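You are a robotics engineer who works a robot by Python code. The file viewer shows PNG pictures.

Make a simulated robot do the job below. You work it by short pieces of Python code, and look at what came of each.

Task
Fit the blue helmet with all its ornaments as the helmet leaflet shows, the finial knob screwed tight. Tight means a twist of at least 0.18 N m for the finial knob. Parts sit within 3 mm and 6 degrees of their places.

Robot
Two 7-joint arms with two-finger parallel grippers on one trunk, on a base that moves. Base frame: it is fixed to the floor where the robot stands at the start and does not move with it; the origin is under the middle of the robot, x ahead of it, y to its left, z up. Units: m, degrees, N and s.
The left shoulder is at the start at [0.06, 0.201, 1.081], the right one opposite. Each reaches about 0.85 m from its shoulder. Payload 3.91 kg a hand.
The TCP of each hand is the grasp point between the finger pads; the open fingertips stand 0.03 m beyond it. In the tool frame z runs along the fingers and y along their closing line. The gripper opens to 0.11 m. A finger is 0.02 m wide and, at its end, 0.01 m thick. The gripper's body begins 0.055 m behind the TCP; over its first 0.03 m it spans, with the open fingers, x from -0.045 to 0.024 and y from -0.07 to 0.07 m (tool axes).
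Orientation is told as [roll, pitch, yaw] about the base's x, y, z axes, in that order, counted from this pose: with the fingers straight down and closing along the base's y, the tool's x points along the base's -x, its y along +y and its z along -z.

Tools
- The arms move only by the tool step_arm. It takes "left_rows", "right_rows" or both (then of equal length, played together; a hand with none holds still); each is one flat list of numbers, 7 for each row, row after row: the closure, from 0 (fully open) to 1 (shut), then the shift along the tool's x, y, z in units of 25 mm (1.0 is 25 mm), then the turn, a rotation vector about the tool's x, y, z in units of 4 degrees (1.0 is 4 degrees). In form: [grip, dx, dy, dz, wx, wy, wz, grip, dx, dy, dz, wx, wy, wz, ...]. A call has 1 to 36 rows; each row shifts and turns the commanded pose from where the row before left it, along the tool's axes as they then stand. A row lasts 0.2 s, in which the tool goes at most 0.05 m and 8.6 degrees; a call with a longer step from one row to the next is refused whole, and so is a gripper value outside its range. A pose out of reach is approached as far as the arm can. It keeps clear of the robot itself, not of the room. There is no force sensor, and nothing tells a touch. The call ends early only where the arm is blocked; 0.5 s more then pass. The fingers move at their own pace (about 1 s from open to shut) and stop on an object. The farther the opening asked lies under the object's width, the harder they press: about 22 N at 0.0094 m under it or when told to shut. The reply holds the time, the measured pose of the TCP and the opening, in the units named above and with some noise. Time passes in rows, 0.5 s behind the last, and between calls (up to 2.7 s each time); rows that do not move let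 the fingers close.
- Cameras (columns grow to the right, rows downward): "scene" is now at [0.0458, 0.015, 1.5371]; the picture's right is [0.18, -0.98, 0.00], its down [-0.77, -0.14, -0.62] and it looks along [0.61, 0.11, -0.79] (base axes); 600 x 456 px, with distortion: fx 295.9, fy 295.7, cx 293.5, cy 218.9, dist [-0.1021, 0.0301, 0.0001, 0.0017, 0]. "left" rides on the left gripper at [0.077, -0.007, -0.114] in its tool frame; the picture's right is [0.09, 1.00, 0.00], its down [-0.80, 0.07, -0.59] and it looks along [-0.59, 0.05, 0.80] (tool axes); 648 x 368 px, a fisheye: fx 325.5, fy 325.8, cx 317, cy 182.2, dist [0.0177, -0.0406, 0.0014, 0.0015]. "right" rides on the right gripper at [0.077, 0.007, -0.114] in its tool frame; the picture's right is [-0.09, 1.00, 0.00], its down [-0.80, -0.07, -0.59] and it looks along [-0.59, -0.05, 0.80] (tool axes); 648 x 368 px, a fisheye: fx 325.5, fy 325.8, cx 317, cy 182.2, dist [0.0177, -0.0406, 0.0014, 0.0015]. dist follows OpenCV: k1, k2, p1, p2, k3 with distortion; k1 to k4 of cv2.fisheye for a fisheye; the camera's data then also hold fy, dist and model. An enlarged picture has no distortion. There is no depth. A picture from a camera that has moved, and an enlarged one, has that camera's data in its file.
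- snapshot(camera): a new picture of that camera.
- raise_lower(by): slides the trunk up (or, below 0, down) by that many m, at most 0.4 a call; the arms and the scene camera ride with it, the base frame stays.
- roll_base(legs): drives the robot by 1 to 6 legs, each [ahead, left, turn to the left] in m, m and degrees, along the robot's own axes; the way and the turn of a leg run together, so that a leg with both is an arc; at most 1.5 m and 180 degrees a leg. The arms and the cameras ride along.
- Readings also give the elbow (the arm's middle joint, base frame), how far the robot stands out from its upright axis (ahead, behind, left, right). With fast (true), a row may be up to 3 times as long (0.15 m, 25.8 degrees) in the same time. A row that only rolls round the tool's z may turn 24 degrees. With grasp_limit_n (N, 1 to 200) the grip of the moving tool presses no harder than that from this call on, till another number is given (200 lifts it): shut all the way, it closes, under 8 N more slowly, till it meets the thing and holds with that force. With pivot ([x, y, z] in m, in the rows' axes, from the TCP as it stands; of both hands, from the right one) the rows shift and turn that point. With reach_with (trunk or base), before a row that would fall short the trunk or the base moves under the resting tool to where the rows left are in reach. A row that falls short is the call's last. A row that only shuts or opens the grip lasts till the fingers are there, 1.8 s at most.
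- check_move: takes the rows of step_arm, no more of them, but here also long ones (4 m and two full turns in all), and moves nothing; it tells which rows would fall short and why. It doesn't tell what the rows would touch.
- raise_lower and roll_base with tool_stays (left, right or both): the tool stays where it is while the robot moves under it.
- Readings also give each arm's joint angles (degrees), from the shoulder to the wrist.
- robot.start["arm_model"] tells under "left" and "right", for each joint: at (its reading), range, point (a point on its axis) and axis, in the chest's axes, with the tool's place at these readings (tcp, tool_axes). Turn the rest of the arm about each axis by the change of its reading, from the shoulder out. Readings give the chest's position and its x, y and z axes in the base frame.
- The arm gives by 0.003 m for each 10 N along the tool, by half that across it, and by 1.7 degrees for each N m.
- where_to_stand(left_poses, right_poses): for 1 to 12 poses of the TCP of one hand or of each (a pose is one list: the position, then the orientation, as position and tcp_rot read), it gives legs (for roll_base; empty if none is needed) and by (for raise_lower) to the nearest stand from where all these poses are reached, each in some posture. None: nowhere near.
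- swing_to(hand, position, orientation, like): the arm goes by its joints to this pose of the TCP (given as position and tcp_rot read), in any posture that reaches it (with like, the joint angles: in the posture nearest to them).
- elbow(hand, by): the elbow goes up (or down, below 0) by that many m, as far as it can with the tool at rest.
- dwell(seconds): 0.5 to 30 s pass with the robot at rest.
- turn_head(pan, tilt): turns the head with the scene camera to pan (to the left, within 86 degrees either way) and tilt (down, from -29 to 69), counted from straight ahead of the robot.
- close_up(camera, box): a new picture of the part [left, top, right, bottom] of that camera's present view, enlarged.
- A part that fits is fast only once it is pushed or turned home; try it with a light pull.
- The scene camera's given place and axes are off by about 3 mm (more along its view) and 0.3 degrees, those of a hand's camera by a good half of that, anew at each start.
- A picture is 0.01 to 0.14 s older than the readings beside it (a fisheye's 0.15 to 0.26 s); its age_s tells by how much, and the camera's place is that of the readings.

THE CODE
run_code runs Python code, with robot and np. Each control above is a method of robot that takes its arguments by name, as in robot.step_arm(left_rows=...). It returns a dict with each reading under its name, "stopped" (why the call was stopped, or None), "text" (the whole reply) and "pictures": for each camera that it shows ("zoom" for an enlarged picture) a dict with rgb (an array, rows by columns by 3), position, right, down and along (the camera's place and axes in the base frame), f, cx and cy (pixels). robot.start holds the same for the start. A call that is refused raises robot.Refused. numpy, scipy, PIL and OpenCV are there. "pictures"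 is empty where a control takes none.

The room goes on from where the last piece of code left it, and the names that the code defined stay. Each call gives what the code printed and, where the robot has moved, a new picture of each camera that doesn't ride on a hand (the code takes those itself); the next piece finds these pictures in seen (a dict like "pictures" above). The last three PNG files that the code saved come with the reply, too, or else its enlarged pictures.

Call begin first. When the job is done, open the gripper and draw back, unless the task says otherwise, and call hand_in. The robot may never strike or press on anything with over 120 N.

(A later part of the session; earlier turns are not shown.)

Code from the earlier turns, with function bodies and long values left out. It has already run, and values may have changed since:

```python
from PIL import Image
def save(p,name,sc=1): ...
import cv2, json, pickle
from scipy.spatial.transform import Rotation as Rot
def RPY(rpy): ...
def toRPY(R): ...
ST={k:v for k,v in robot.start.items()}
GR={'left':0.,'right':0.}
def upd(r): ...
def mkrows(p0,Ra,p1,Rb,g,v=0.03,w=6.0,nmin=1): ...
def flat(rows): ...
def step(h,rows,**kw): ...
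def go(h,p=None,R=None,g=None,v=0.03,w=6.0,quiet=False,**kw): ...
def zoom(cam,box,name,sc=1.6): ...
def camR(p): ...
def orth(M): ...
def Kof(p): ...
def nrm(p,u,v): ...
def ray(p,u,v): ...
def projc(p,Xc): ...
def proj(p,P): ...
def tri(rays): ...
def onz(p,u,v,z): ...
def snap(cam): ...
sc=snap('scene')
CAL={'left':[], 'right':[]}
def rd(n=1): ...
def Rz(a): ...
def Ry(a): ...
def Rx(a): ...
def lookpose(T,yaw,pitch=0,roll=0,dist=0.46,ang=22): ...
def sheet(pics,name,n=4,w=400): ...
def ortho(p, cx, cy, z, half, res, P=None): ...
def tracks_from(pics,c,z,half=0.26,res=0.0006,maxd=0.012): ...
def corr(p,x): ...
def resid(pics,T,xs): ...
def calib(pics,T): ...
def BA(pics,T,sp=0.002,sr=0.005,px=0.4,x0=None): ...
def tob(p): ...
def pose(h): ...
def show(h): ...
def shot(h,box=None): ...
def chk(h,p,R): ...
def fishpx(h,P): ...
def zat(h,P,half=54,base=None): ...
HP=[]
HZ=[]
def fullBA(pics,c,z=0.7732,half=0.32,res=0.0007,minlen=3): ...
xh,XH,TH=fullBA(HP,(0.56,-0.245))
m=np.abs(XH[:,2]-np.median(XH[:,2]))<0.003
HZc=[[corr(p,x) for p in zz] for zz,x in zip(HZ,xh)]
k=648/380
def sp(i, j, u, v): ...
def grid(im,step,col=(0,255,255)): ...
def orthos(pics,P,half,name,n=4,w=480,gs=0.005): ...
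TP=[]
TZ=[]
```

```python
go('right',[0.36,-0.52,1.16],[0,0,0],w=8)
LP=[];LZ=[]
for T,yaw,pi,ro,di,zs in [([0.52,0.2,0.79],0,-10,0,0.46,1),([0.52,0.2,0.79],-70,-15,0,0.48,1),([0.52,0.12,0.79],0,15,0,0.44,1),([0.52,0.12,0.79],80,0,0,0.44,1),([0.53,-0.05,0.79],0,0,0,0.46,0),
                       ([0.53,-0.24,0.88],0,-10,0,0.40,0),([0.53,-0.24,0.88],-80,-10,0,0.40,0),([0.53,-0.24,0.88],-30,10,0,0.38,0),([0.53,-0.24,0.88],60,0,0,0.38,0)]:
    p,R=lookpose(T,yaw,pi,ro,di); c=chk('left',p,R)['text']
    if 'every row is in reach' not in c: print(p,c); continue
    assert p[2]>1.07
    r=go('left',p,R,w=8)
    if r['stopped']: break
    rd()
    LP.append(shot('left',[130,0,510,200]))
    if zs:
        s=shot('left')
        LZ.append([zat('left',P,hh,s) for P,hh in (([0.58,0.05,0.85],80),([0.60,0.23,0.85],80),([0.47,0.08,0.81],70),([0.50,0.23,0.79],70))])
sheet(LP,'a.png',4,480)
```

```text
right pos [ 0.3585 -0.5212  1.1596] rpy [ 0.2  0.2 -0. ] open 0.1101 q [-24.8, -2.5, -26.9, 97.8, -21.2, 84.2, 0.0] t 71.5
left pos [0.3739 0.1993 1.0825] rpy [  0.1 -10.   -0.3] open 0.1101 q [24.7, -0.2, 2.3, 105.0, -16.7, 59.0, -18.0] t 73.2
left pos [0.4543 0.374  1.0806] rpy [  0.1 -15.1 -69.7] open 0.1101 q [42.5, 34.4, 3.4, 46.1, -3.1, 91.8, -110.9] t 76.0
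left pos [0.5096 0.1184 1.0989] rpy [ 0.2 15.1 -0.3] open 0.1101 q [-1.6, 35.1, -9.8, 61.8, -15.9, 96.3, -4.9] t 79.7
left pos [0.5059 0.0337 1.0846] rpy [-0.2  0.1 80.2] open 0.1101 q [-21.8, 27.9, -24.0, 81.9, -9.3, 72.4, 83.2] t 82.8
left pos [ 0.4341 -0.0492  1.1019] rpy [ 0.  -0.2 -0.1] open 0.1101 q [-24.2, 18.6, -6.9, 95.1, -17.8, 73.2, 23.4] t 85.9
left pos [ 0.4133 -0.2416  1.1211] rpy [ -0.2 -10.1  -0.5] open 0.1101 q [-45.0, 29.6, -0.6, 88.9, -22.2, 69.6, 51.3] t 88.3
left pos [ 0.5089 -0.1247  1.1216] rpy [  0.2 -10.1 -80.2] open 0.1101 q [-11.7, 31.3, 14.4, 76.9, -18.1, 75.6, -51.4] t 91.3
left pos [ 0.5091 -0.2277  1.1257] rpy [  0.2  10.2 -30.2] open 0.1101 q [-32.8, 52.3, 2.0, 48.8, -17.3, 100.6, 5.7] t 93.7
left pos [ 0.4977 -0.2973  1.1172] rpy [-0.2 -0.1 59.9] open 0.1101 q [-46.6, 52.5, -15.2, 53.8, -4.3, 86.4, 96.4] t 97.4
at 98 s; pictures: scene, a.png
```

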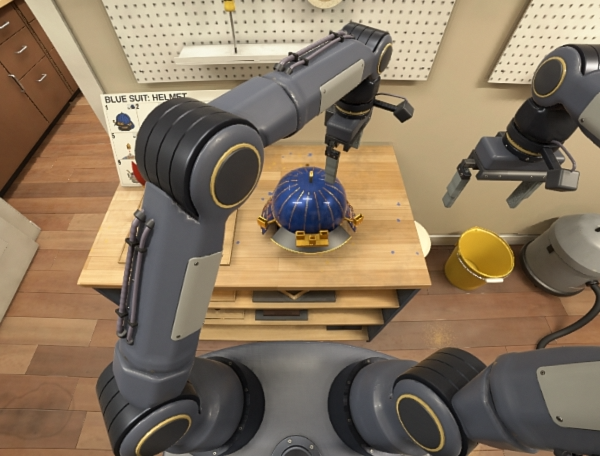

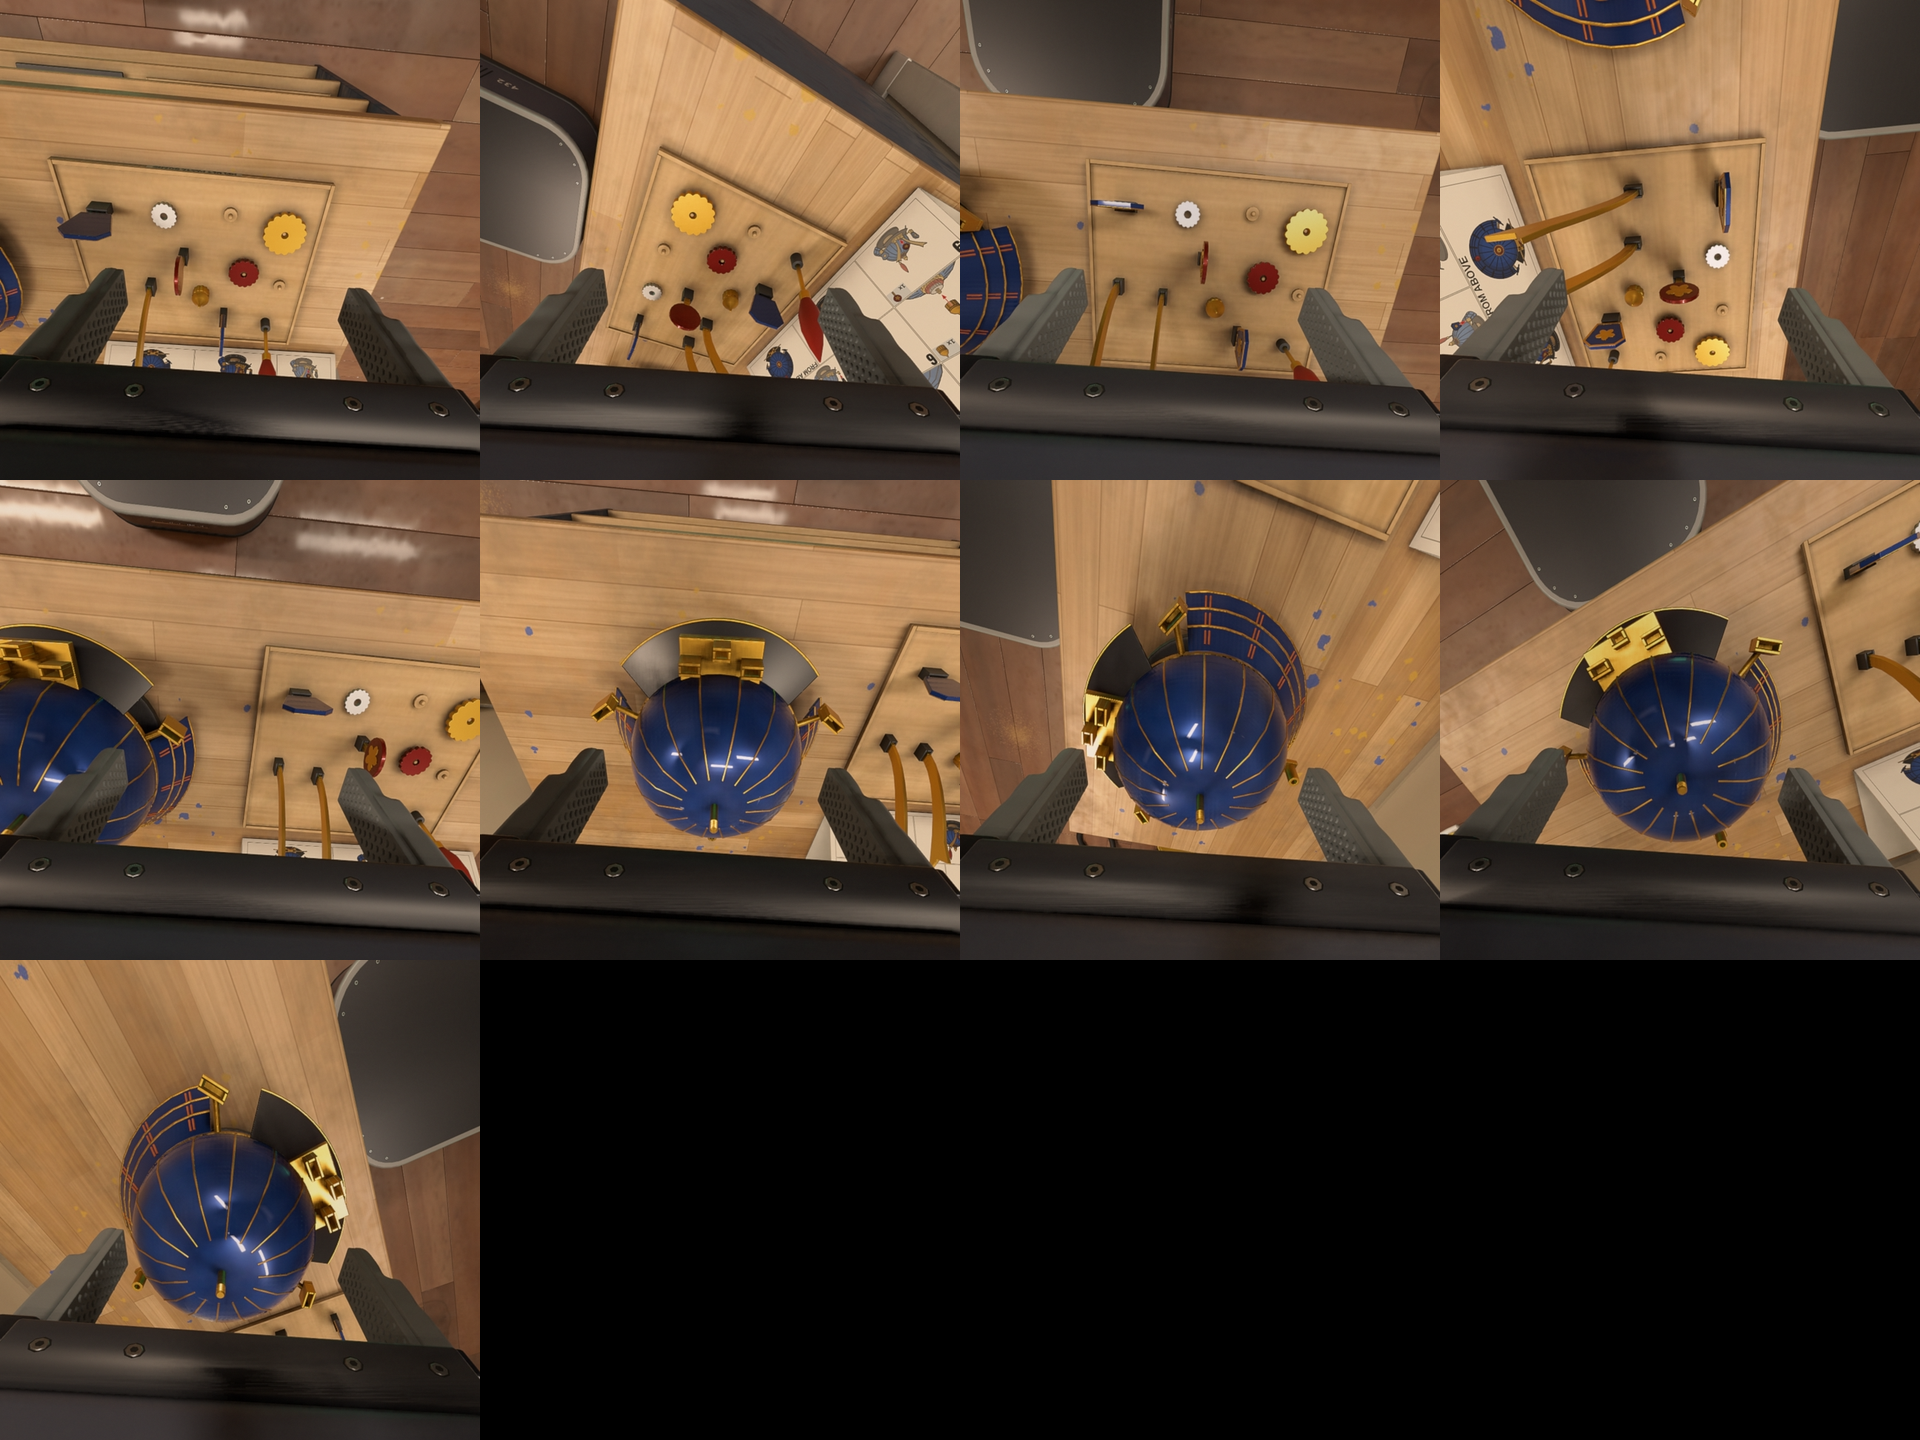

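```python
import time
t0=time.time()
ALL=[tob(p) for p in CAL['left']]+HP+TP+LP
xa,XA,TA=fullBA(ALL,(0.56,-0.03),z=0.7755,half=0.5,res=0.0007,minlen=4)
print(time.time()-t0)
m=np.abs(XA[:,2]-np.median(XA[:,2]))<0.003
co=np.linalg.lstsq(np.c_[XA[m,:2]-[0.55,0],np.ones(m.sum())],XA[m,2],rcond=None)[0];print(co, np.std(np.c_[XA[m,:2]-[0.55,0],np.ones(m.sum())]@co-XA[m,2]))
ALLc=[corr(p,x) for p,x in zip(ALL,xa)]
for p,q in zip(ALL,ALLc):
    print(p['cam'],p['tp'].round(3),toRPY(p['tR']).round(0),'dcam',((q['position']-p['position'])*1000).round(1),np.degrees(Rot.from_matrix(orth(camR(q))@orth(camR(p)).T).as_rotvec()).round(2),'cam in tcp',(p['tR'].T@(q['position']-p['tp'])*1000).round(1))
```

```text
698 [0.0978 0.1634 0.2732 0.4275] z [0.7759 0.7762 0.7764 0.7771 0.7894] [171, 139, 100, 107, 119, 213, 154, 120, 154, 146, 215, 150, 187, 152, 150, 125, 151, 189, 83, 149, 150, 118, 176, 112, 89, 133, 176, 121, 133]
[[ 0.69  0.98 -0.34  0.05 -0.21  0.  ]
 [ 1.29  1.56  0.01  0.   -0.07 -0.01]
 [ 1.07  1.85 -0.15  0.03 -0.14  0.02]
 [ 0.4   1.62  0.05  0.01 -0.1  -0.  ]
 [ 0.34  1.85  0.51  0.01 -0.15  0.07]
 [-1.35  1.57 -0.01 -0.07 -0.2  -0.01]
 [-1.47 -0.74 -1.55 -0.15 -0.14 -0.09]
 [-0.65  1.44  0.08  0.07 -0.17  0.12]
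 [-0.18  3.46  0.49 -0.01 -0.12  0.06]
 [-0.31  1.31  0.03 -0.06 -0.05 -0.03]
 [ 0.44  0.29 -1.77 -0.03 -0.03 -0.03]
 [ 0.19 -1.31  1.84  0.    0.06 -0.07]
 [ 1.09 -1.22  1.14  0.1   0.01 -0.14]
 [ 1.1  -0.86  0.76  0.07  0.05 -0.18]
 [ 0.1   0.44  2.68  0.06  0.02 -0.06]
 [ 0.95  0.72  3.16  0.05  0.02 -0.08]
 [ 1.41 -0.55  1.26  0.06  0.04 -0.11]
 [ 1.84  0.17  2.54  0.07  0.06 -0.1 ]
 [ 0.65  0.14  1.35  0.11  0.11 -0.12]
 [ 2.63 -1.96  1.68 -0.02 -0.02 -0.06]
 [ 0.14  0.78 -2.13  0.02 -0.15 -0.03]
 [-0.13 -0.18 -0.75 -0.08 -0.15  0.04]
 [-0.05  1.31  0.42  0.05 -0.18 -0.01]
 [ 0.07  2.29  1.16  0.04 -0.12 -0.03]
 [-2.12  0.9  -0.43  0.05 -0.24 -0.04]
 [-2.42 -0.13 -1.   -0.09 -0.08 -0.05]
 [-1.77  2.68  1.45 -0.05 -0.13  0.12]
 [-2.33  3.25  0.07 -0.   -0.01 -0.  ]
 [-0.95  1.25 -0.74  0.03 -0.13  0.08]]
161.23814392089844
[-0.0001 -0.0006  0.7763] 0.000519650810820676
left [0.444 0.185 1.099] [ -0.   0. -19.] dcam [0.7 0.5 0.9] [-0.15  0.09 -0.13] cam in tcp [  77.1   -5.5 -115.1]
left [0.43  0.126 1.101] [ 1. -0. 21.] dcam [0.6 1.7 0.9] [-0.05 -0.02 -0.03] cam in tcp [  76.7   -5.6 -114.5]
left [0.503 0.121 1.115] [ 0. 10. 66.] dcam [-0.5  1.8  1. ] [-0.07 -0.1  -0.08] cam in tcp [  74.6   -5.6 -113.9]
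left [0.536 0.121 1.113] [ -1.  10. 111.] dcam [-1.   1.2  0.7] [ 0.03 -0.09 -0.04] cam in tcp [  74.9   -5.9 -114.2]
left [0.584 0.104 1.105] [15. 20. 41.] dcam [1.2 1.5 0.1] [-0.12 -0.05 -0.11] cam in tcp [  74.8   -6.8 -114.8]
left [0.546 0.149 1.106] [  0.  22. -19.] dcam [ 1.1 -1.7  0.3] [-0.21 -0.01 -0.05] cam in tcp [  75.3   -5.  -114.1]
left [0.47  0.246 1.101] [  0.   0. -59.] dcam [-2.1  0.4  0.8] [-0.22  0.05 -0.01] cam in tcp [  77.    -7.3 -114.8]
left [0.538 0.228 1.111] [   0.    5. -104.] dcam [-0.8 -1.2  0.7] [ 0.09  0.07 -0.19] cam in tcp [  75.8   -8.7 -114.1]
left [0.555 0.18  1.113] [   0.   10. -149.] dcam [-2.8 -1.8  1.1] [ 0.06  0.06 -0.11] cam in tcp [  75.    -7.6 -115.2]
left [0.604 0.196 1.136] [-15.  15. -79.] dcam [ 0.2 -1.2  0.5] [-0.07  0.04  0.03] cam in tcp [  74.7   -5.8 -114.6]
left [0.329 0.226 1.133] [  0. -12. -19.] dcam [-1.   0.7  1.4] [-0.05 -0.02  0.  ] cam in tcp [  77.7   -6.5 -115.2]
right [ 0.38  -0.246  1.125] [  0. -15.  -0.] dcam [ 0.6  0.2 -2.2] [-0.02  0.    0.09] cam in tcp [  76.4    6.9 -112.7]
right [ 0.449 -0.328  1.122] [ -0. -10.  45.] dcam [-0.7  0.8 -1.6] [-0.13  0.01  0.1 ] cam in tcp [  77.8    7.2 -112.4]
right [ 0.521 -0.36   1.119] [  0. -10.  85.] dcam [-1.1  0.2 -1.1] [-0.08 -0.08  0.16] cam in tcp [  78.4    9.4 -113.6]
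right [ 0.525 -0.246  1.128] [-0. 15. 60.] dcam [ 0.8  1.2 -2.3] [-0.05  0.03  0.06] cam in tcp [  75.6    6.  -112.7]
right [ 0.553 -0.245  1.125] [ 0. 20.  0.] dcam [ 1.7  0.7 -2.8] [0.   0.05 0.08] cam in tcp [  75.5    6.9 -112.5]
right [ 0.497 -0.213  1.123] [ -0.   5. -45.] dcam [ 1.2  0.8 -1.4] [0.04 0.06 0.11] cam in tcp [  73.8    6.8 -112.9]
right [ 0.519 -0.181  1.118] [  0.  -0. -80.] dcam [ 2.  -1.5 -1.9] [0.07 0.02 0.11] cam in tcp [  74.2    8.  -112.9]
right [ 0.518 -0.162  1.109] [  0. -25.  80.] dcam [-0.3  1.4 -0.5] [-0.11 -0.02  0.16] cam in tcp [  78.6    7.8 -114. ]
right [ 0.399 -0.073  1.11 ] [ -0. -20.  50.] dcam [-1.7  2.1 -2.5] [-0.02 -0.06  0.02] cam in tcp [  77.5    9.3 -113.5]
left [0.373 0.2   1.083] [  0. -10.  -0.] dcam [-1.   0.1  2. ] [-0.13  0.01 -0.09] cam in tcp [  78.    -6.3 -113.4]
left [0.456 0.376 1.081] [ -0. -15. -70.] dcam [-0.4  0.6  0.3] [-0.1   0.02 -0.14] cam in tcp [  77.4   -8.1 -114.6]
left [0.51  0.119 1.099] [ 0. 15. -0.] dcam [1.4 0.1 0.1] [-0.17  0.04 -0.06] cam in tcp [  74.9   -6.2 -113.2]
left [0.506 0.032 1.082] [-0.  0. 80.] dcam [0.1 2.5 0.4] [-0.05 -0.11 -0.05] cam in tcp [  74.4   -6.4 -114.5]
left [ 0.434 -0.049  1.102] [0. 0. 0.] dcam [ 0.7 -2.1  0.9] [-0.22  0.03 -0.11] cam in tcp [  76.1   -6.2 -114.8]
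left [ 0.413 -0.242  1.121] [ -0. -10.  -1.] dcam [-0.6 -2.5  0.6] [-0.08 -0.1  -0.02] cam in tcp [  78.2   -7.4 -114.8]
left [ 0.509 -0.125  1.122] [  0. -10. -80.] dcam [-0.9 -3.3  1. ] [-0.05 -0.01 -0.18] cam in tcp [  76.8   -7.9 -113.9]
left [ 0.509 -0.227  1.126] [ -0.  10. -30.] dcam [ 1.7 -3.4  1.4] [-0.01 -0.   -0.  ] cam in tcp [  74.9   -8.6 -114.4]
left [ 0.498 -0.297  1.117] [-0. -0. 60.] dcam [1.1 0.1 1.3] [-0.05 -0.04 -0.14] cam in tcp [  76.9   -6.9 -114.8]
at 98 s; pictures: none, as the robot has not moved
```

```python
LZc=[[corr(p,x) for p in zz] for zz,x in zip(LZ,xa[20:24])]
TZc=[[corr(p,x) for p in zz] for zz,x in zip(TZ,xa[18:20])]
HZc=[[corr(p,x) for p in zz] for zz,x in zip(HZ,xa[11:18])]
print(np.histogram(XA[(XA[:,1]>-0.03)&(XA[:,1]<0.32)&(XA[:,0]>0.4)&(XA[:,0]<0.66),2],np.arange(0.774,0.803,0.001)))
k=648/380
print('post top',tri([sp(0,3,1357,237),sp(1,3,1370,636),sp(2,3,1361,1035),sp(3,3,1375,1364),sp(4,3,1360,162),sp(5,3,1325,573),sp(6,3,1297,972)]))
sheet([z for zz in LZc for z in zz],'a.png',4,480)
im=grid(ortho(ALLc[22],0.53,0.14,0.803,0.18,0.0003)[0],0.01/0.0003); Image.fromarray(im).save('b.png')
```

```text
(array([ 0,  1, 10,  2,  0,  0,  0,  1,  0,  8, 30,  3,  1,  3,  3,  4,  0, 15, 14,  0,  1,  0,  4, 20, 14,  0,  0,  0,  0]), array([0.774, 0.775, 0.776, 0.777, 0.778, 0.779, 0.78 , 0.781, 0.782, 0.783, 0.784, 0.785, 0.786, 0.787, 0.788, 0.789, 0.79 , 0.791, 0.792, 0.793, 0.794,
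       0.795, 0.796, 0.797, 0.798, 0.799, 0.8  , 0.801, 0.802, 0.803]))
post top (array([ 0.541 , -0.2365,  1.0137]), [0.23, 0.1, 0.13, 0.3, 0.38, 0.34, 0.4])
at 98 s; pictures: a.png, b.png
```

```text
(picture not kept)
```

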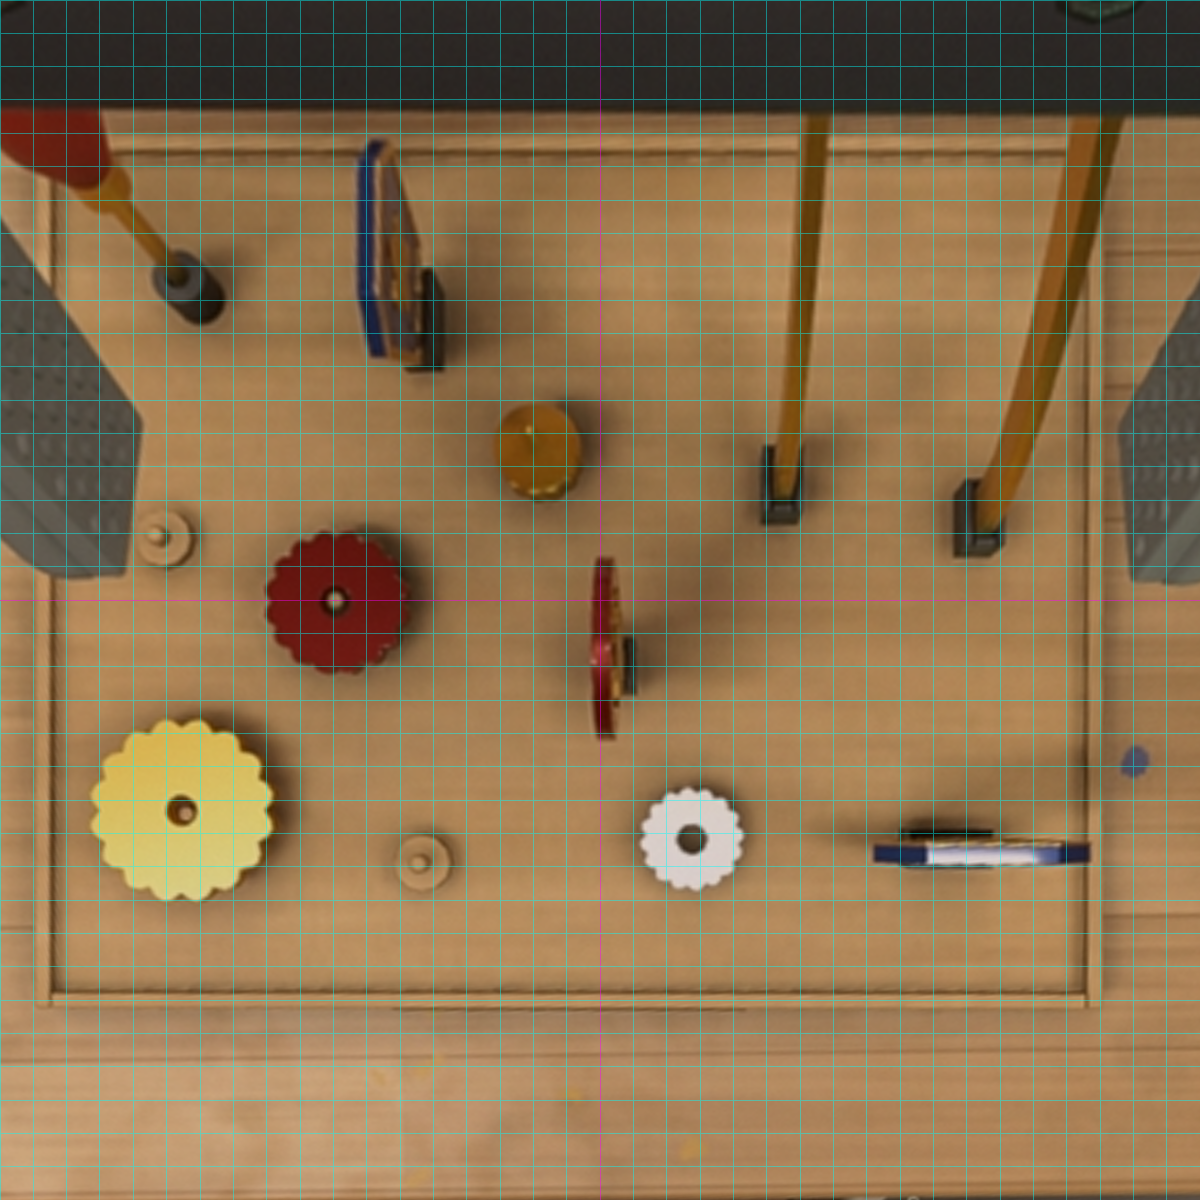

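```python
def sl(u,v):
    i,j=v//480,u%1920//480; return ray(LZc[i][j],(u%480+.5)*1.35-.5,(v%480+.5)*1.35-.5)
def st(u,v):
    i,j=v//648,u//648; return ray(TZc[i][j],u%648,v%648)
print('gold',tri([sl(1784,192),sl(1645,633),sl(1771,1140),sl(1757,1749),st(1686,569),st(1909,1180)]))
print('red',tri([sl(1648,321),sl(1740,784),sl(1636,1286),sl(1609,1673),st(1095,750),st(1713,1204)]))
print('silver',tri([sl(1313,222),sl(1217,650),sl(1299,1189),sl(1220,1751),st(1694,924)]))
print('knob tip',tri([sl(1502,429),sl(1767,946),sl(766,1515),st(1022,143),st(902,782)]))
print('plume tip',tri([sl(853,910),ray(tob(sc),168,191)]))
print('plume holder top',tri([sl(781,220),sl(790,634),sl(745,1218),sl(710,1672),st(979,917)]))
def plane_im(p,O,ax,ay,half,res):
    # picture right = ax, picture up = ay
    hx,hy=half if np.ndim(half) else (half,half)
    nx,ny=int(round(2*hx/res)),int(round(2*hy/res))
    a=(np.arange(nx)-(nx-1)/2)*res;b=-(np.arange(ny)-(ny-1)/2)*res
    W=(np.array(O)+a[None,:,None]*np.array(ax)+b[:,None,None]*np.array(ay)).reshape(-1,3)
    Xc=(W-p['position'])@orth(camR(p))
    if p.get('dist') is None: uv=np.stack([p['f']*Xc[:,0]/Xc[:,2]+p['cx'],p['f']*Xc[:,1]/Xc[:,2]+p['cy']],1)
    else: uv=projc(p,Xc)
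    uv=uv.reshape(ny,nx,2).astype(np.float32)
    return cv2.remap(np.asarray(p['rgb']).astype(np.uint8),uv[...,0],uv[...,1],cv2.INTER_CUBIC)
U_,V_,Z_=np.eye(3)
ims=[grid(plane_im(TZc[0][0],[0.58,0.0263,0.87],-U_,Z_,0.1,0.0003125),32),
     grid(plane_im(TZc[0][0],[0.58,0.0828,0.87],-U_,Z_,0.1,0.0003125),32),
     grid(plane_im(TZc[1][0],[0.58,0.0263,0.87],-U_,Z_,0.1,0.0003125),32),
     grid(plane_im(TZc[0][2],[0.51,0.131,0.83],-U_,Z_,0.05,0.0003125/2),64),
     grid(plane_im(TZc[1][1],[0.62,0.193,0.83],-U_,Z_,0.05,0.0003125/2),64),
     grid(plane_im(LZc[1][1],[0.628,0.2665,0.87],U_,Z_,0.1,0.0003125),32)]
sheet(ims,'a.png',3,640)
sheet([grid(ortho(p,0.55,0.11,0.803,0.16,0.0003125)[0],32) for p in (ALLc[4],ALLc[3],ALLc[8],ALLc[9])],'b.png',2,1024)
```

```text
gold (array([0.4666, 0.2675, 0.7984]), [0.14, 0.3, 0.52, 0.59, 0.16, 0.12])
red (array([0.5304, 0.2209, 0.798 ]), [0.21, 0.11, 0.66, 0.51, 0.37, 0.63])
silver (array([0.458 , 0.1126, 0.7922]), [0.37, 0.32, 0.21, 0.3, 0.16])
knob tip (array([0.5758, 0.1597, 0.8228]), [0.22, 0.5, 0.48, 0.29, 0.6])
plume tip (array([0.6395, 0.2574, 0.9626]), [1.46, 1.46])
plume holder top (array([0.6268, 0.2662, 0.8028]), [0.88, 1.88, 1.12, 0.46, 1.14])
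at 98 s; pictures: a.png
```

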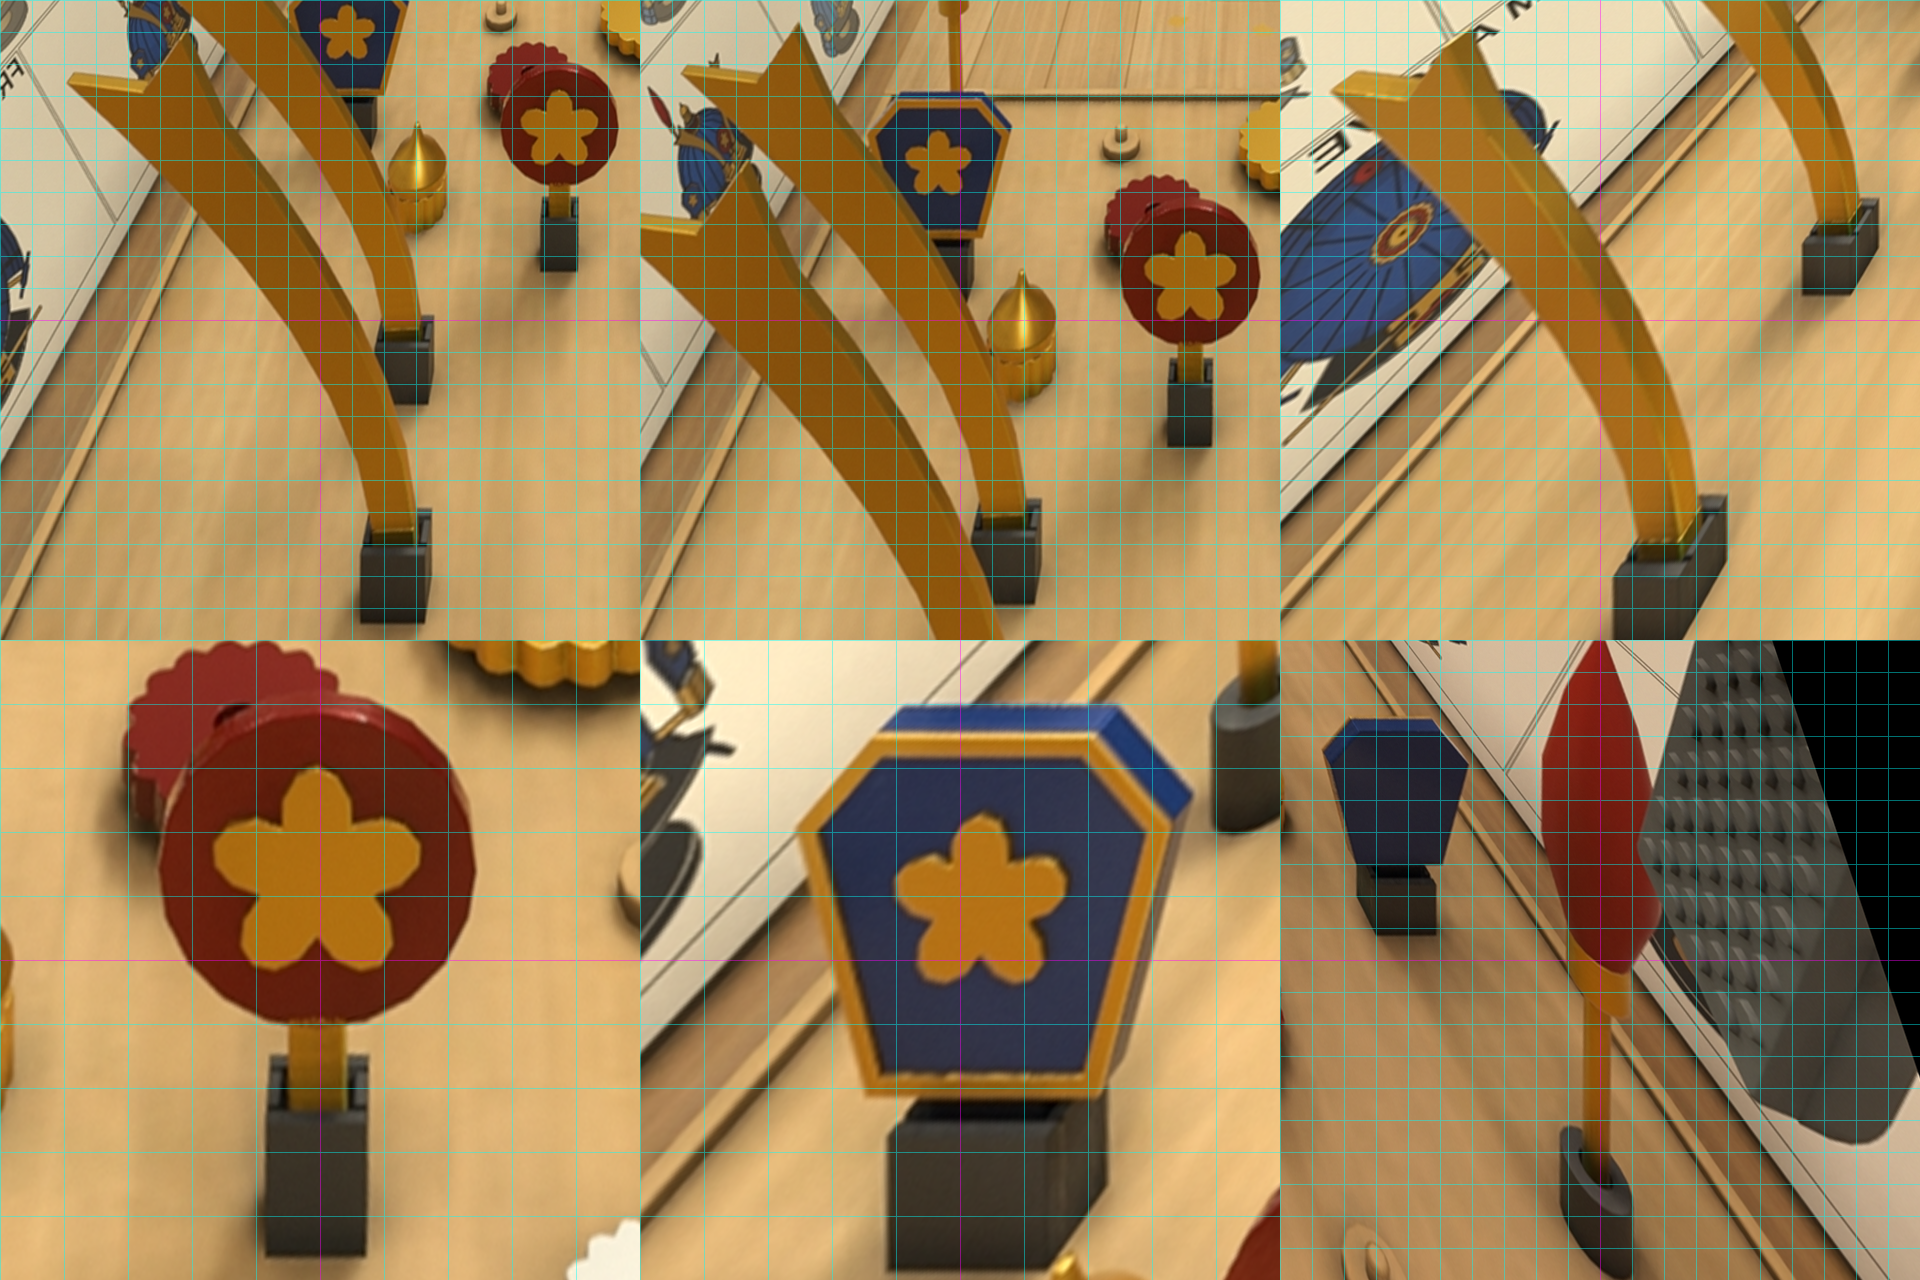

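```python
go('left',[0.42,-0.12,1.12],[0,0,0],w=8,g=0.5)
p,R=lookpose([0.42,-0.12,1.17],90,-65,0,0.38)
print(p,chk('right',p,R)['text'])
go('right',p,R,w=8); rd()
G1=shot('right',[200,10,440,200])
go('left',None,[0,0,-90],w=8); rd()
G2=shot('right',[200,10,440,200])
G1['lp']=np.array([0.42,-0.12,1.12])
ims=[grid(plane_im(G,[0.42,-0.12,1.19],U_,Z_,0.13,0.0003125),32) for G in (G1,G2)]
sheet(ims,'a.png',2,832)
```

```text
left pos [ 0.4194 -0.1186  1.1204] rpy [-0.1  0.2 -0. ] open 0.0552 q [-32.6, 21.5, -4.8, 92.1, -16.2, 76.6, 33.0] t 100.0
[ 0.42   -0.3636  1.2115] every row is in reach
right pos [ 0.4206 -0.3619  1.2107] rpy [  0.7 -65.   89.2] open 0.1101 q [-25.3, 13.3, -42.9, 94.1, 51.5, 92.9, -112.8] t 103.8
left pos [ 0.4191 -0.1184  1.1218] rpy [  0.    0.4 -90.4] open 0.0552 q [-21.2, 21.7, 10.5, 92.3, -21.7, 78.2, -52.5] t 107.1
at 108 s; pictures: scene, a.png
```

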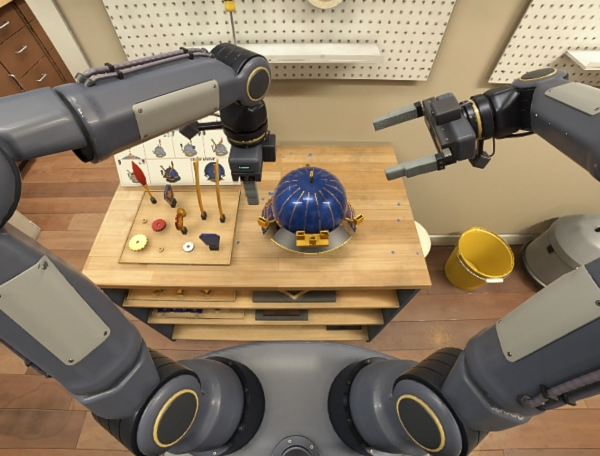

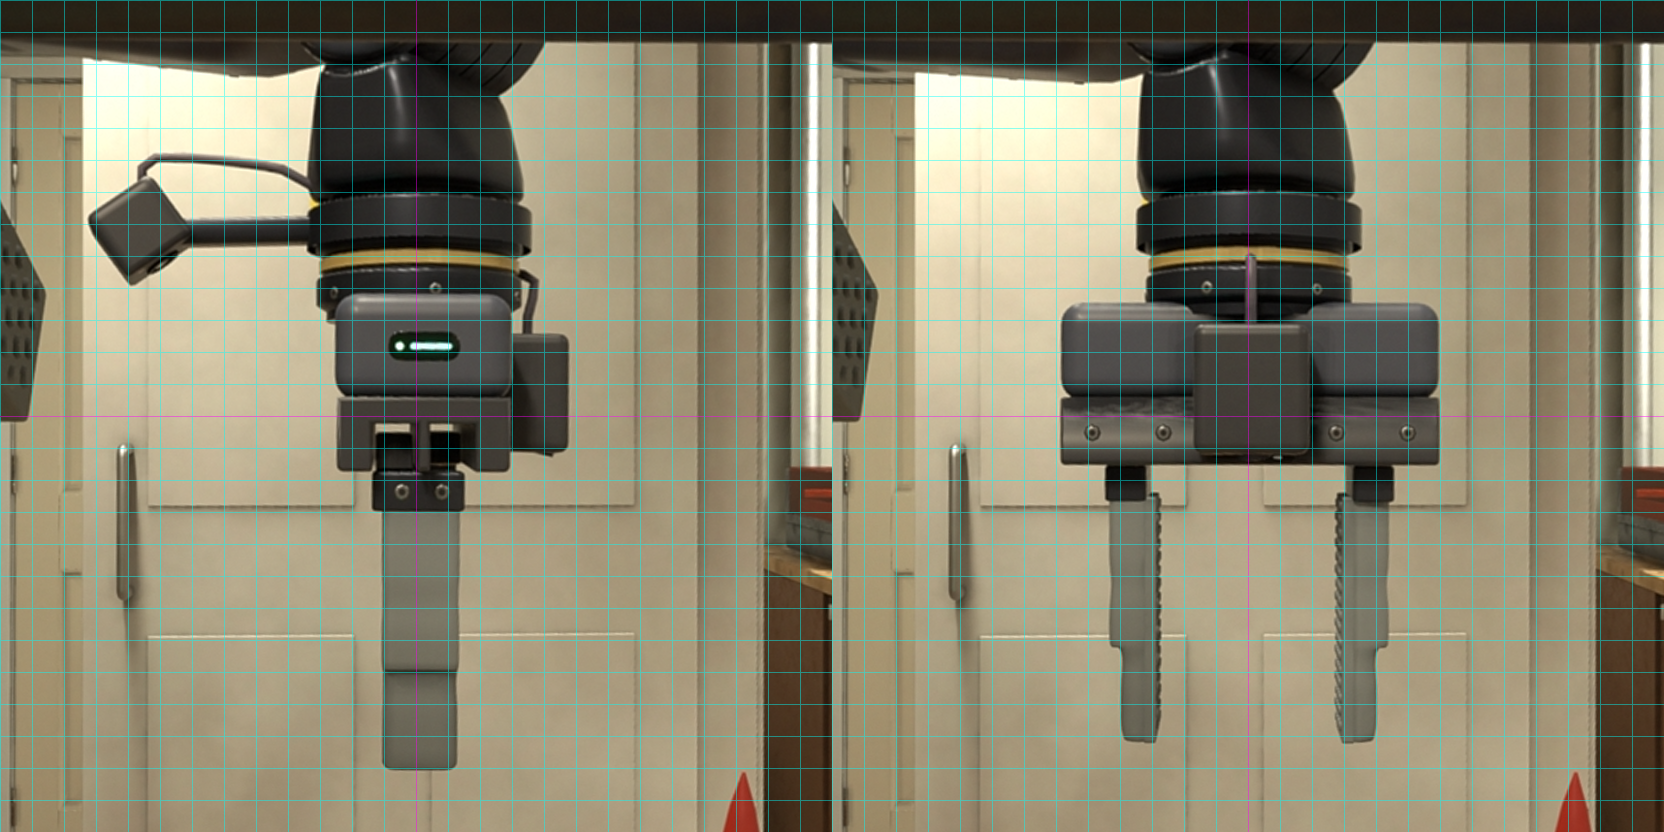

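```python
XM={h:np.mean([x for p,x in zip(ALL,xa) if p['cam']==h],0) for h in ('left','right')}
TC={}
for h in XM:
    qs=[corr(p,XM[h]) for p in ALL if p['cam']==h]
    TC[h]=[np.mean([q['tR'].T@(q['position']-q['tp']) for q in qs],0),orth(np.mean([q['tR'].T@orth(camR(q)) for q in qs],0))]
    print(h,XM[h][:3]*1000,np.degrees(XM[h][3:]),TC[h][0]*1000)
XM['scene']=np.zeros(6)
def shot(h,box=None):
    if box is None: p=robot.snapshot(camera=h)['pictures'][h]
    else: p=robot.close_up(camera=h,box=[float(b) for b in box])['pictures']['zoom']
    p=corr(tob(p),XM[h]); p['cam']=h
    if h!='scene':
        p['tp'],p['tR']=pose(h); p['open']=ST[h+'_opening']
        p['hR']=orth(camR(p))@TC[h][1].T; p['hp']=p['position']-p['hR']@TC[h][0]
    return p
def intool(p):
    q=dict(p);h=p['cam'];q['position']=TC[h][0].copy();q['right'],q['down'],q['along']=TC[h][1].T;return q
def grip(h,g,**kw):
    GR[h]=g; r=step(h,[[g,0,0,0,0,0,0]],**kw); return r
FS=[]
for g in (0.45,0.75,1.0):
    grip('left',g); rd(); FS.append(shot('left',[240,90,400,180])); print(ST['left_opening'])
X_,Y_=U_,V_
ims=[grid(plane_im(intool(p),[0,0,0.03],Y_,X_,0.04,0.000125),40) for p in FS]
sheet(ims+FS,'a.png',3,640)
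```

```text
left [-0.4641  1.3664 -0.2309] [-0.0088 -0.1291  0.0096] [  76.0561   -6.7116 -114.4415]
right [ 1.1057 -0.4922  1.8231] [ 0.0534  0.0393 -0.1009] [  76.4043    7.5929 -113.0302]
0.0611
0.0279
0.0001
at 112 s; pictures: scene, a.png
```

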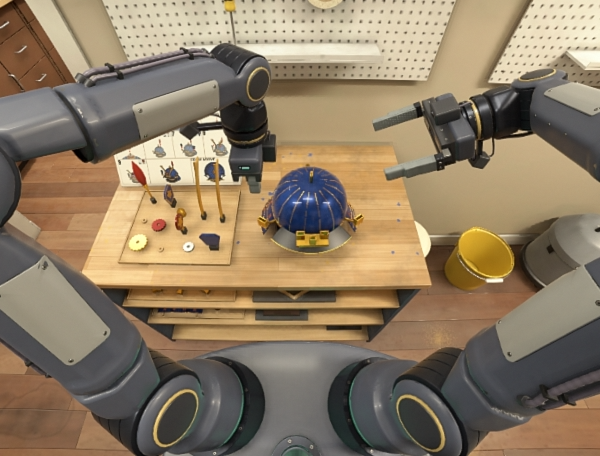

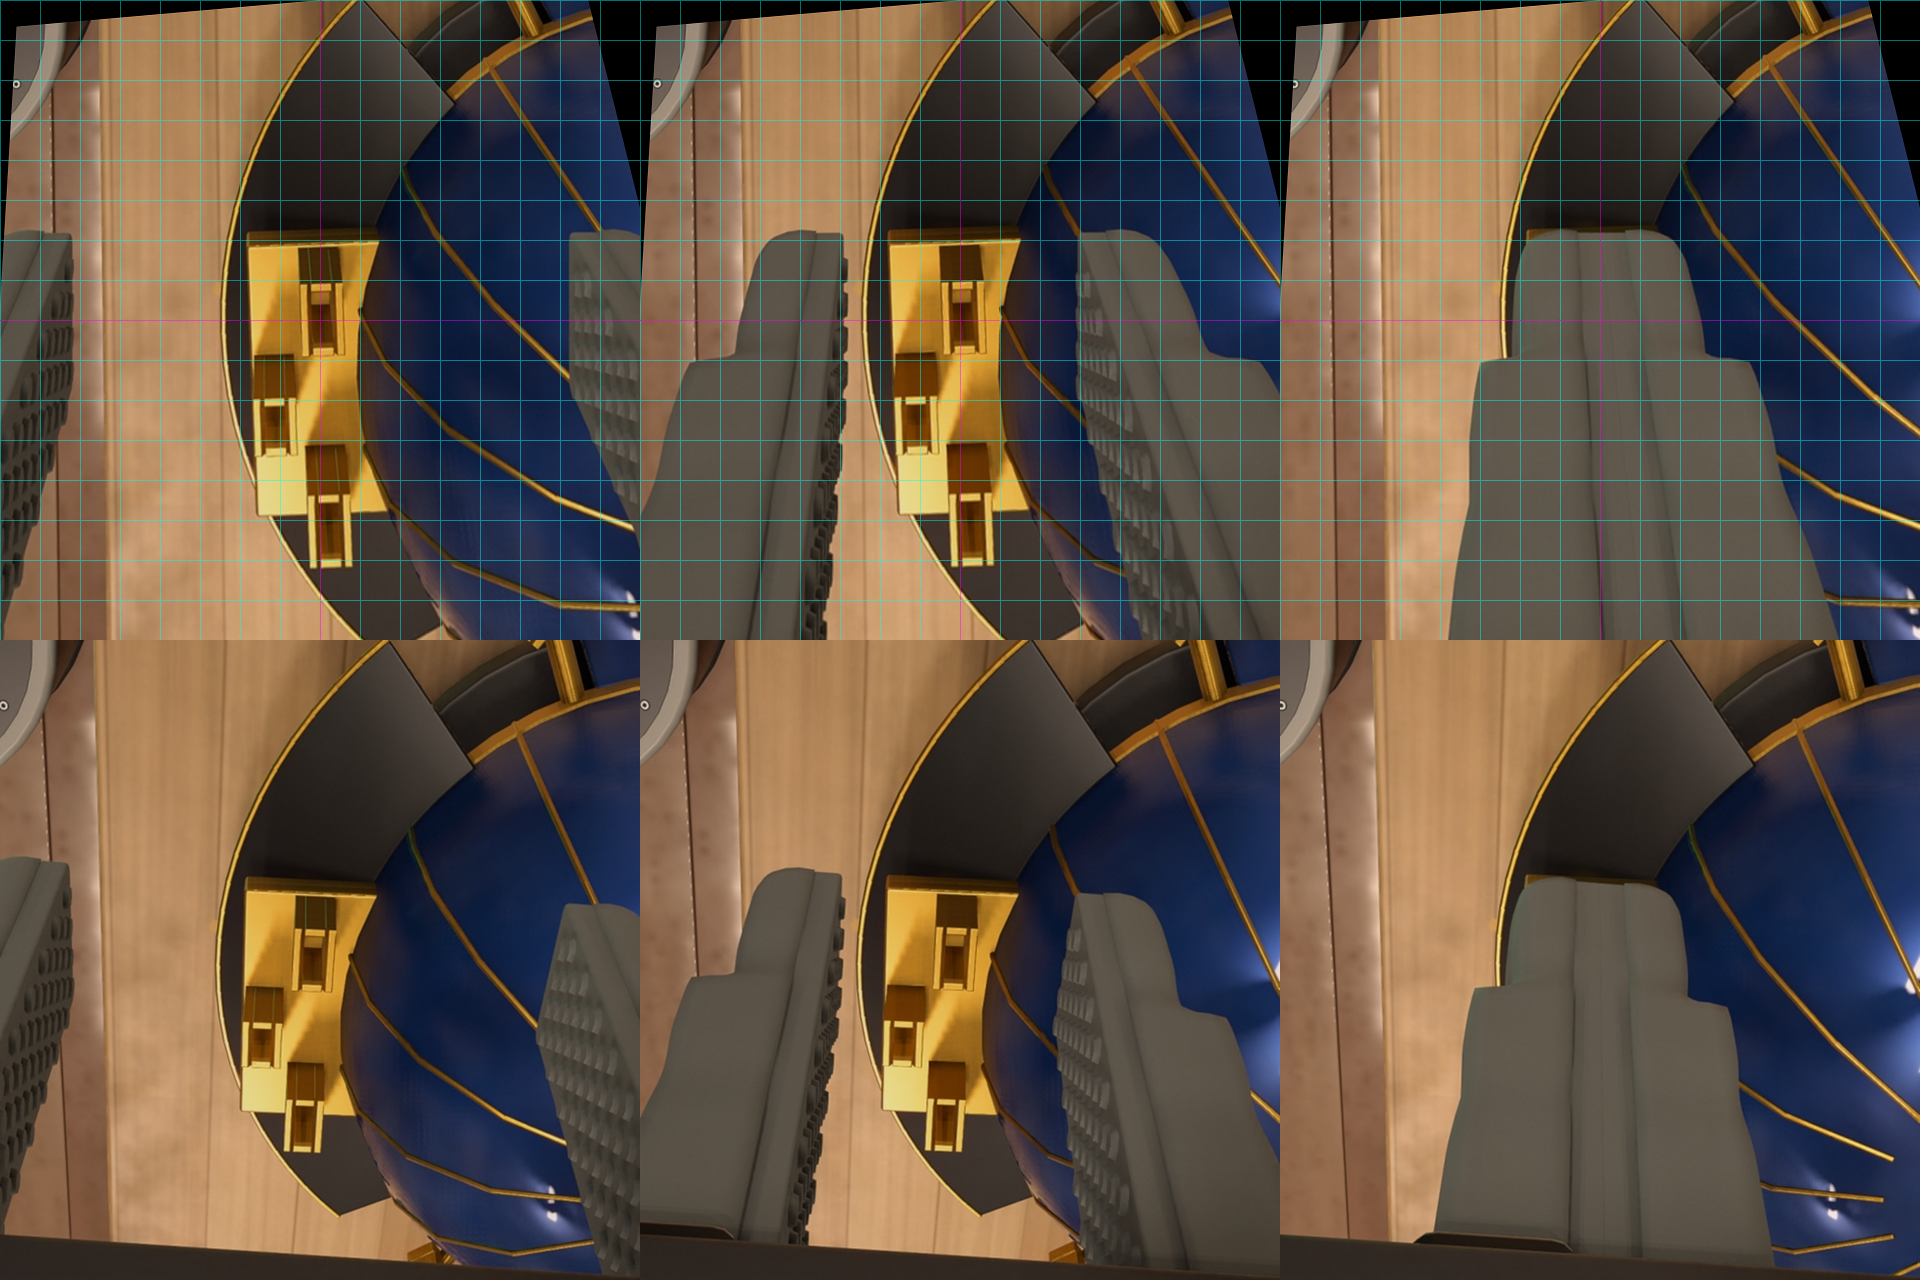

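```python
def gw(w): return float(np.clip(1-w/0.1101,0,1))
def via(h,pts,**kw):
    for q in pts:
        c=chk(h,q[0],q[1])['text']
        if 'every row is in reach' not in c: print('NOT OK',q,c); return False
        r=go(h,q[0],q[1],**kw)
        if r['stopped']: return False
    return True
PT=dict(gold=np.array([0.4666,0.2675,0.7982]),red=np.array([0.5304,0.2209,0.798]),silver=np.array([0.458,0.1126,0.7922]),knob=np.array([0.5758,0.1597,0.8228]))
POST=np.array([0.541,-0.2365,1.0137])
GR['left']=gw(0.072)
via('left',[([0.44,0.25,1.08],[0,0,-90]),([*PT['gold'][:2],0.87],[0,0,-90])],w=8)
p,R=lookpose(POST,90,-60,0,0.29,ang=25); print(p)
via('right',[([0.45,-0.42,1.15],R),(p,R)])
rd()
a=zat('left',PT['gold'],70); print(a['hp'],toRPY(a['hR']))
b=zat('right',POST,54)
sheet([grid(ortho(a,*PT['gold'],0.04,0.000125)[0],40),grid(plane_im(b,POST,U_,Z_,0.04,0.000125),40)],'a.png',2,640)
```

```text
left pos [0.4399 0.2505 1.0783] rpy [ -0.1  -0.2 -90.2] open 0.0716 q [18.6, 18.0, -6.0, 80.7, -17.0, 73.7, -110.8] t 115.9
left pos [0.4665 0.2684 0.8689] rpy [ -0.1  -0.3 -90.2] open 0.0716 q [27.1, 40.2, -6.9, 83.7, -17.1, 46.9, -111.5] t 117.9
[ 0.541  -0.3882  1.0487]
right pos [ 0.4524 -0.42    1.1513] rpy [  0.1 -59.9  90.4] open 0.1101 q [-15.5, 24.3, -46.4, 87.6, 50.8, 98.6, -124.6] t 119.5
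right pos [ 0.5406 -0.3891  1.0485] rpy [ -0.5 -59.9  90.1] open 0.1101 q [-7.5, 44.9, -39.9, 77.2, 61.4, 92.6, -130.3] t 121.0
[0.4656 0.2676 0.8708] [ -0.1757  -0.1429 -89.6066]
at 121 s; pictures: scene, a.png
```

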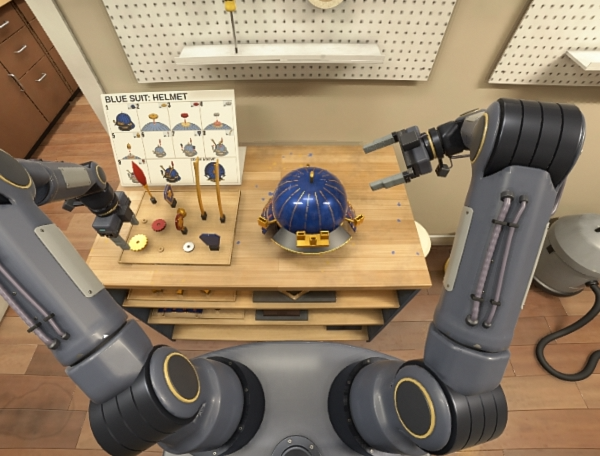

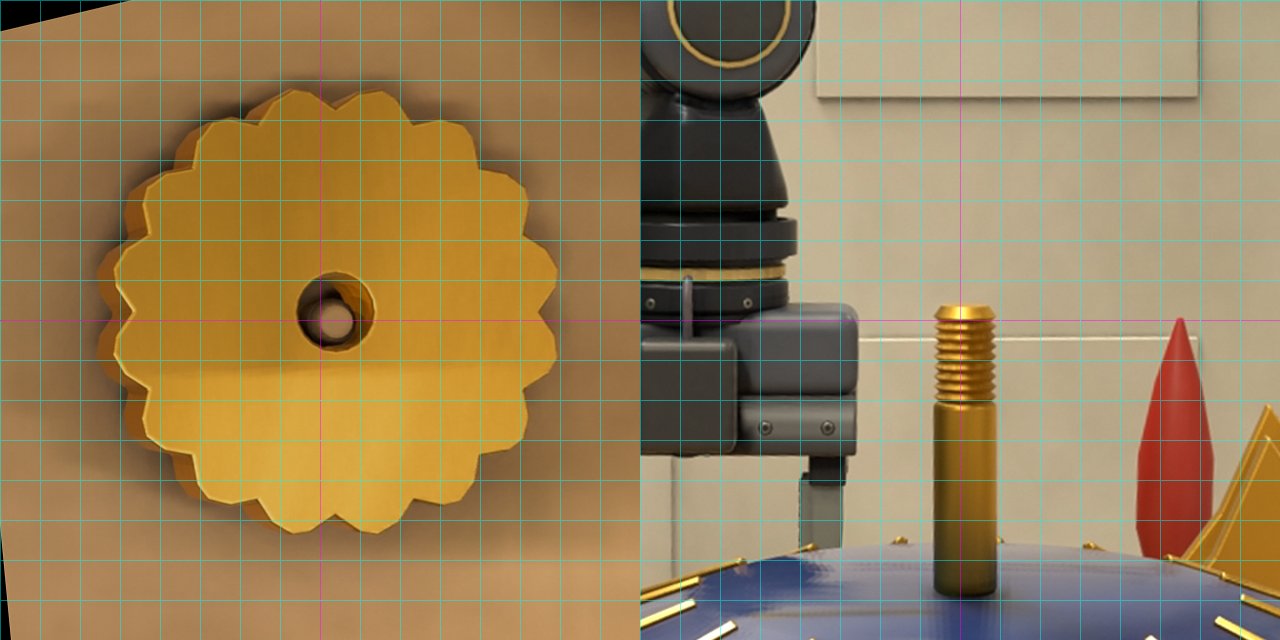

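```python
def rel(h,d=(0,0,0),rot=(0,0,0),v=0.012,w=4,g=None,quiet=True,**kw):
    p0,Ra=pose(h)
    if g is not None: GR[h]=g
    Rb=Rot.from_rotvec(np.radians(rot)).as_matrix()@Ra
    r=step(h,mkrows(p0,Ra,p0+np.array(d,float),Rb,GR[h],v,w),**kw)
    if not quiet: show(h)
    return r
rel('left',[0.002,-0.0021,0.8217+0.010-0.8708],quiet=False); rd()
a=zat('left',PT['gold'],90); print(a['hp'],toRPY(a['hR']))
def toolview(p,z,half=0.04,gs=0.005,w=640):
    return grid(plane_im(intool(p),[0,0,z],Y_,X_,half,2*half/w),gs/(2*half/w))
sheet([grid(ortho(a,*PT['gold'],0.04,0.000125)[0],40),toolview(a,a['hp'][2]-PT['gold'][2])],'a.png',2,640)
```

```text
left pos [0.4694 0.2653 0.831 ] rpy [ -0.2  -0.2 -89.5] open 0.0716 q [28.1, 45.0, -7.1, 83.2, -17.5, 42.5, -110.6] t 122.6
[0.4677 0.2656 0.8323] [ -0.1793  -0.2859 -89.7366]
at 123 s; pictures: scene, a.png
```

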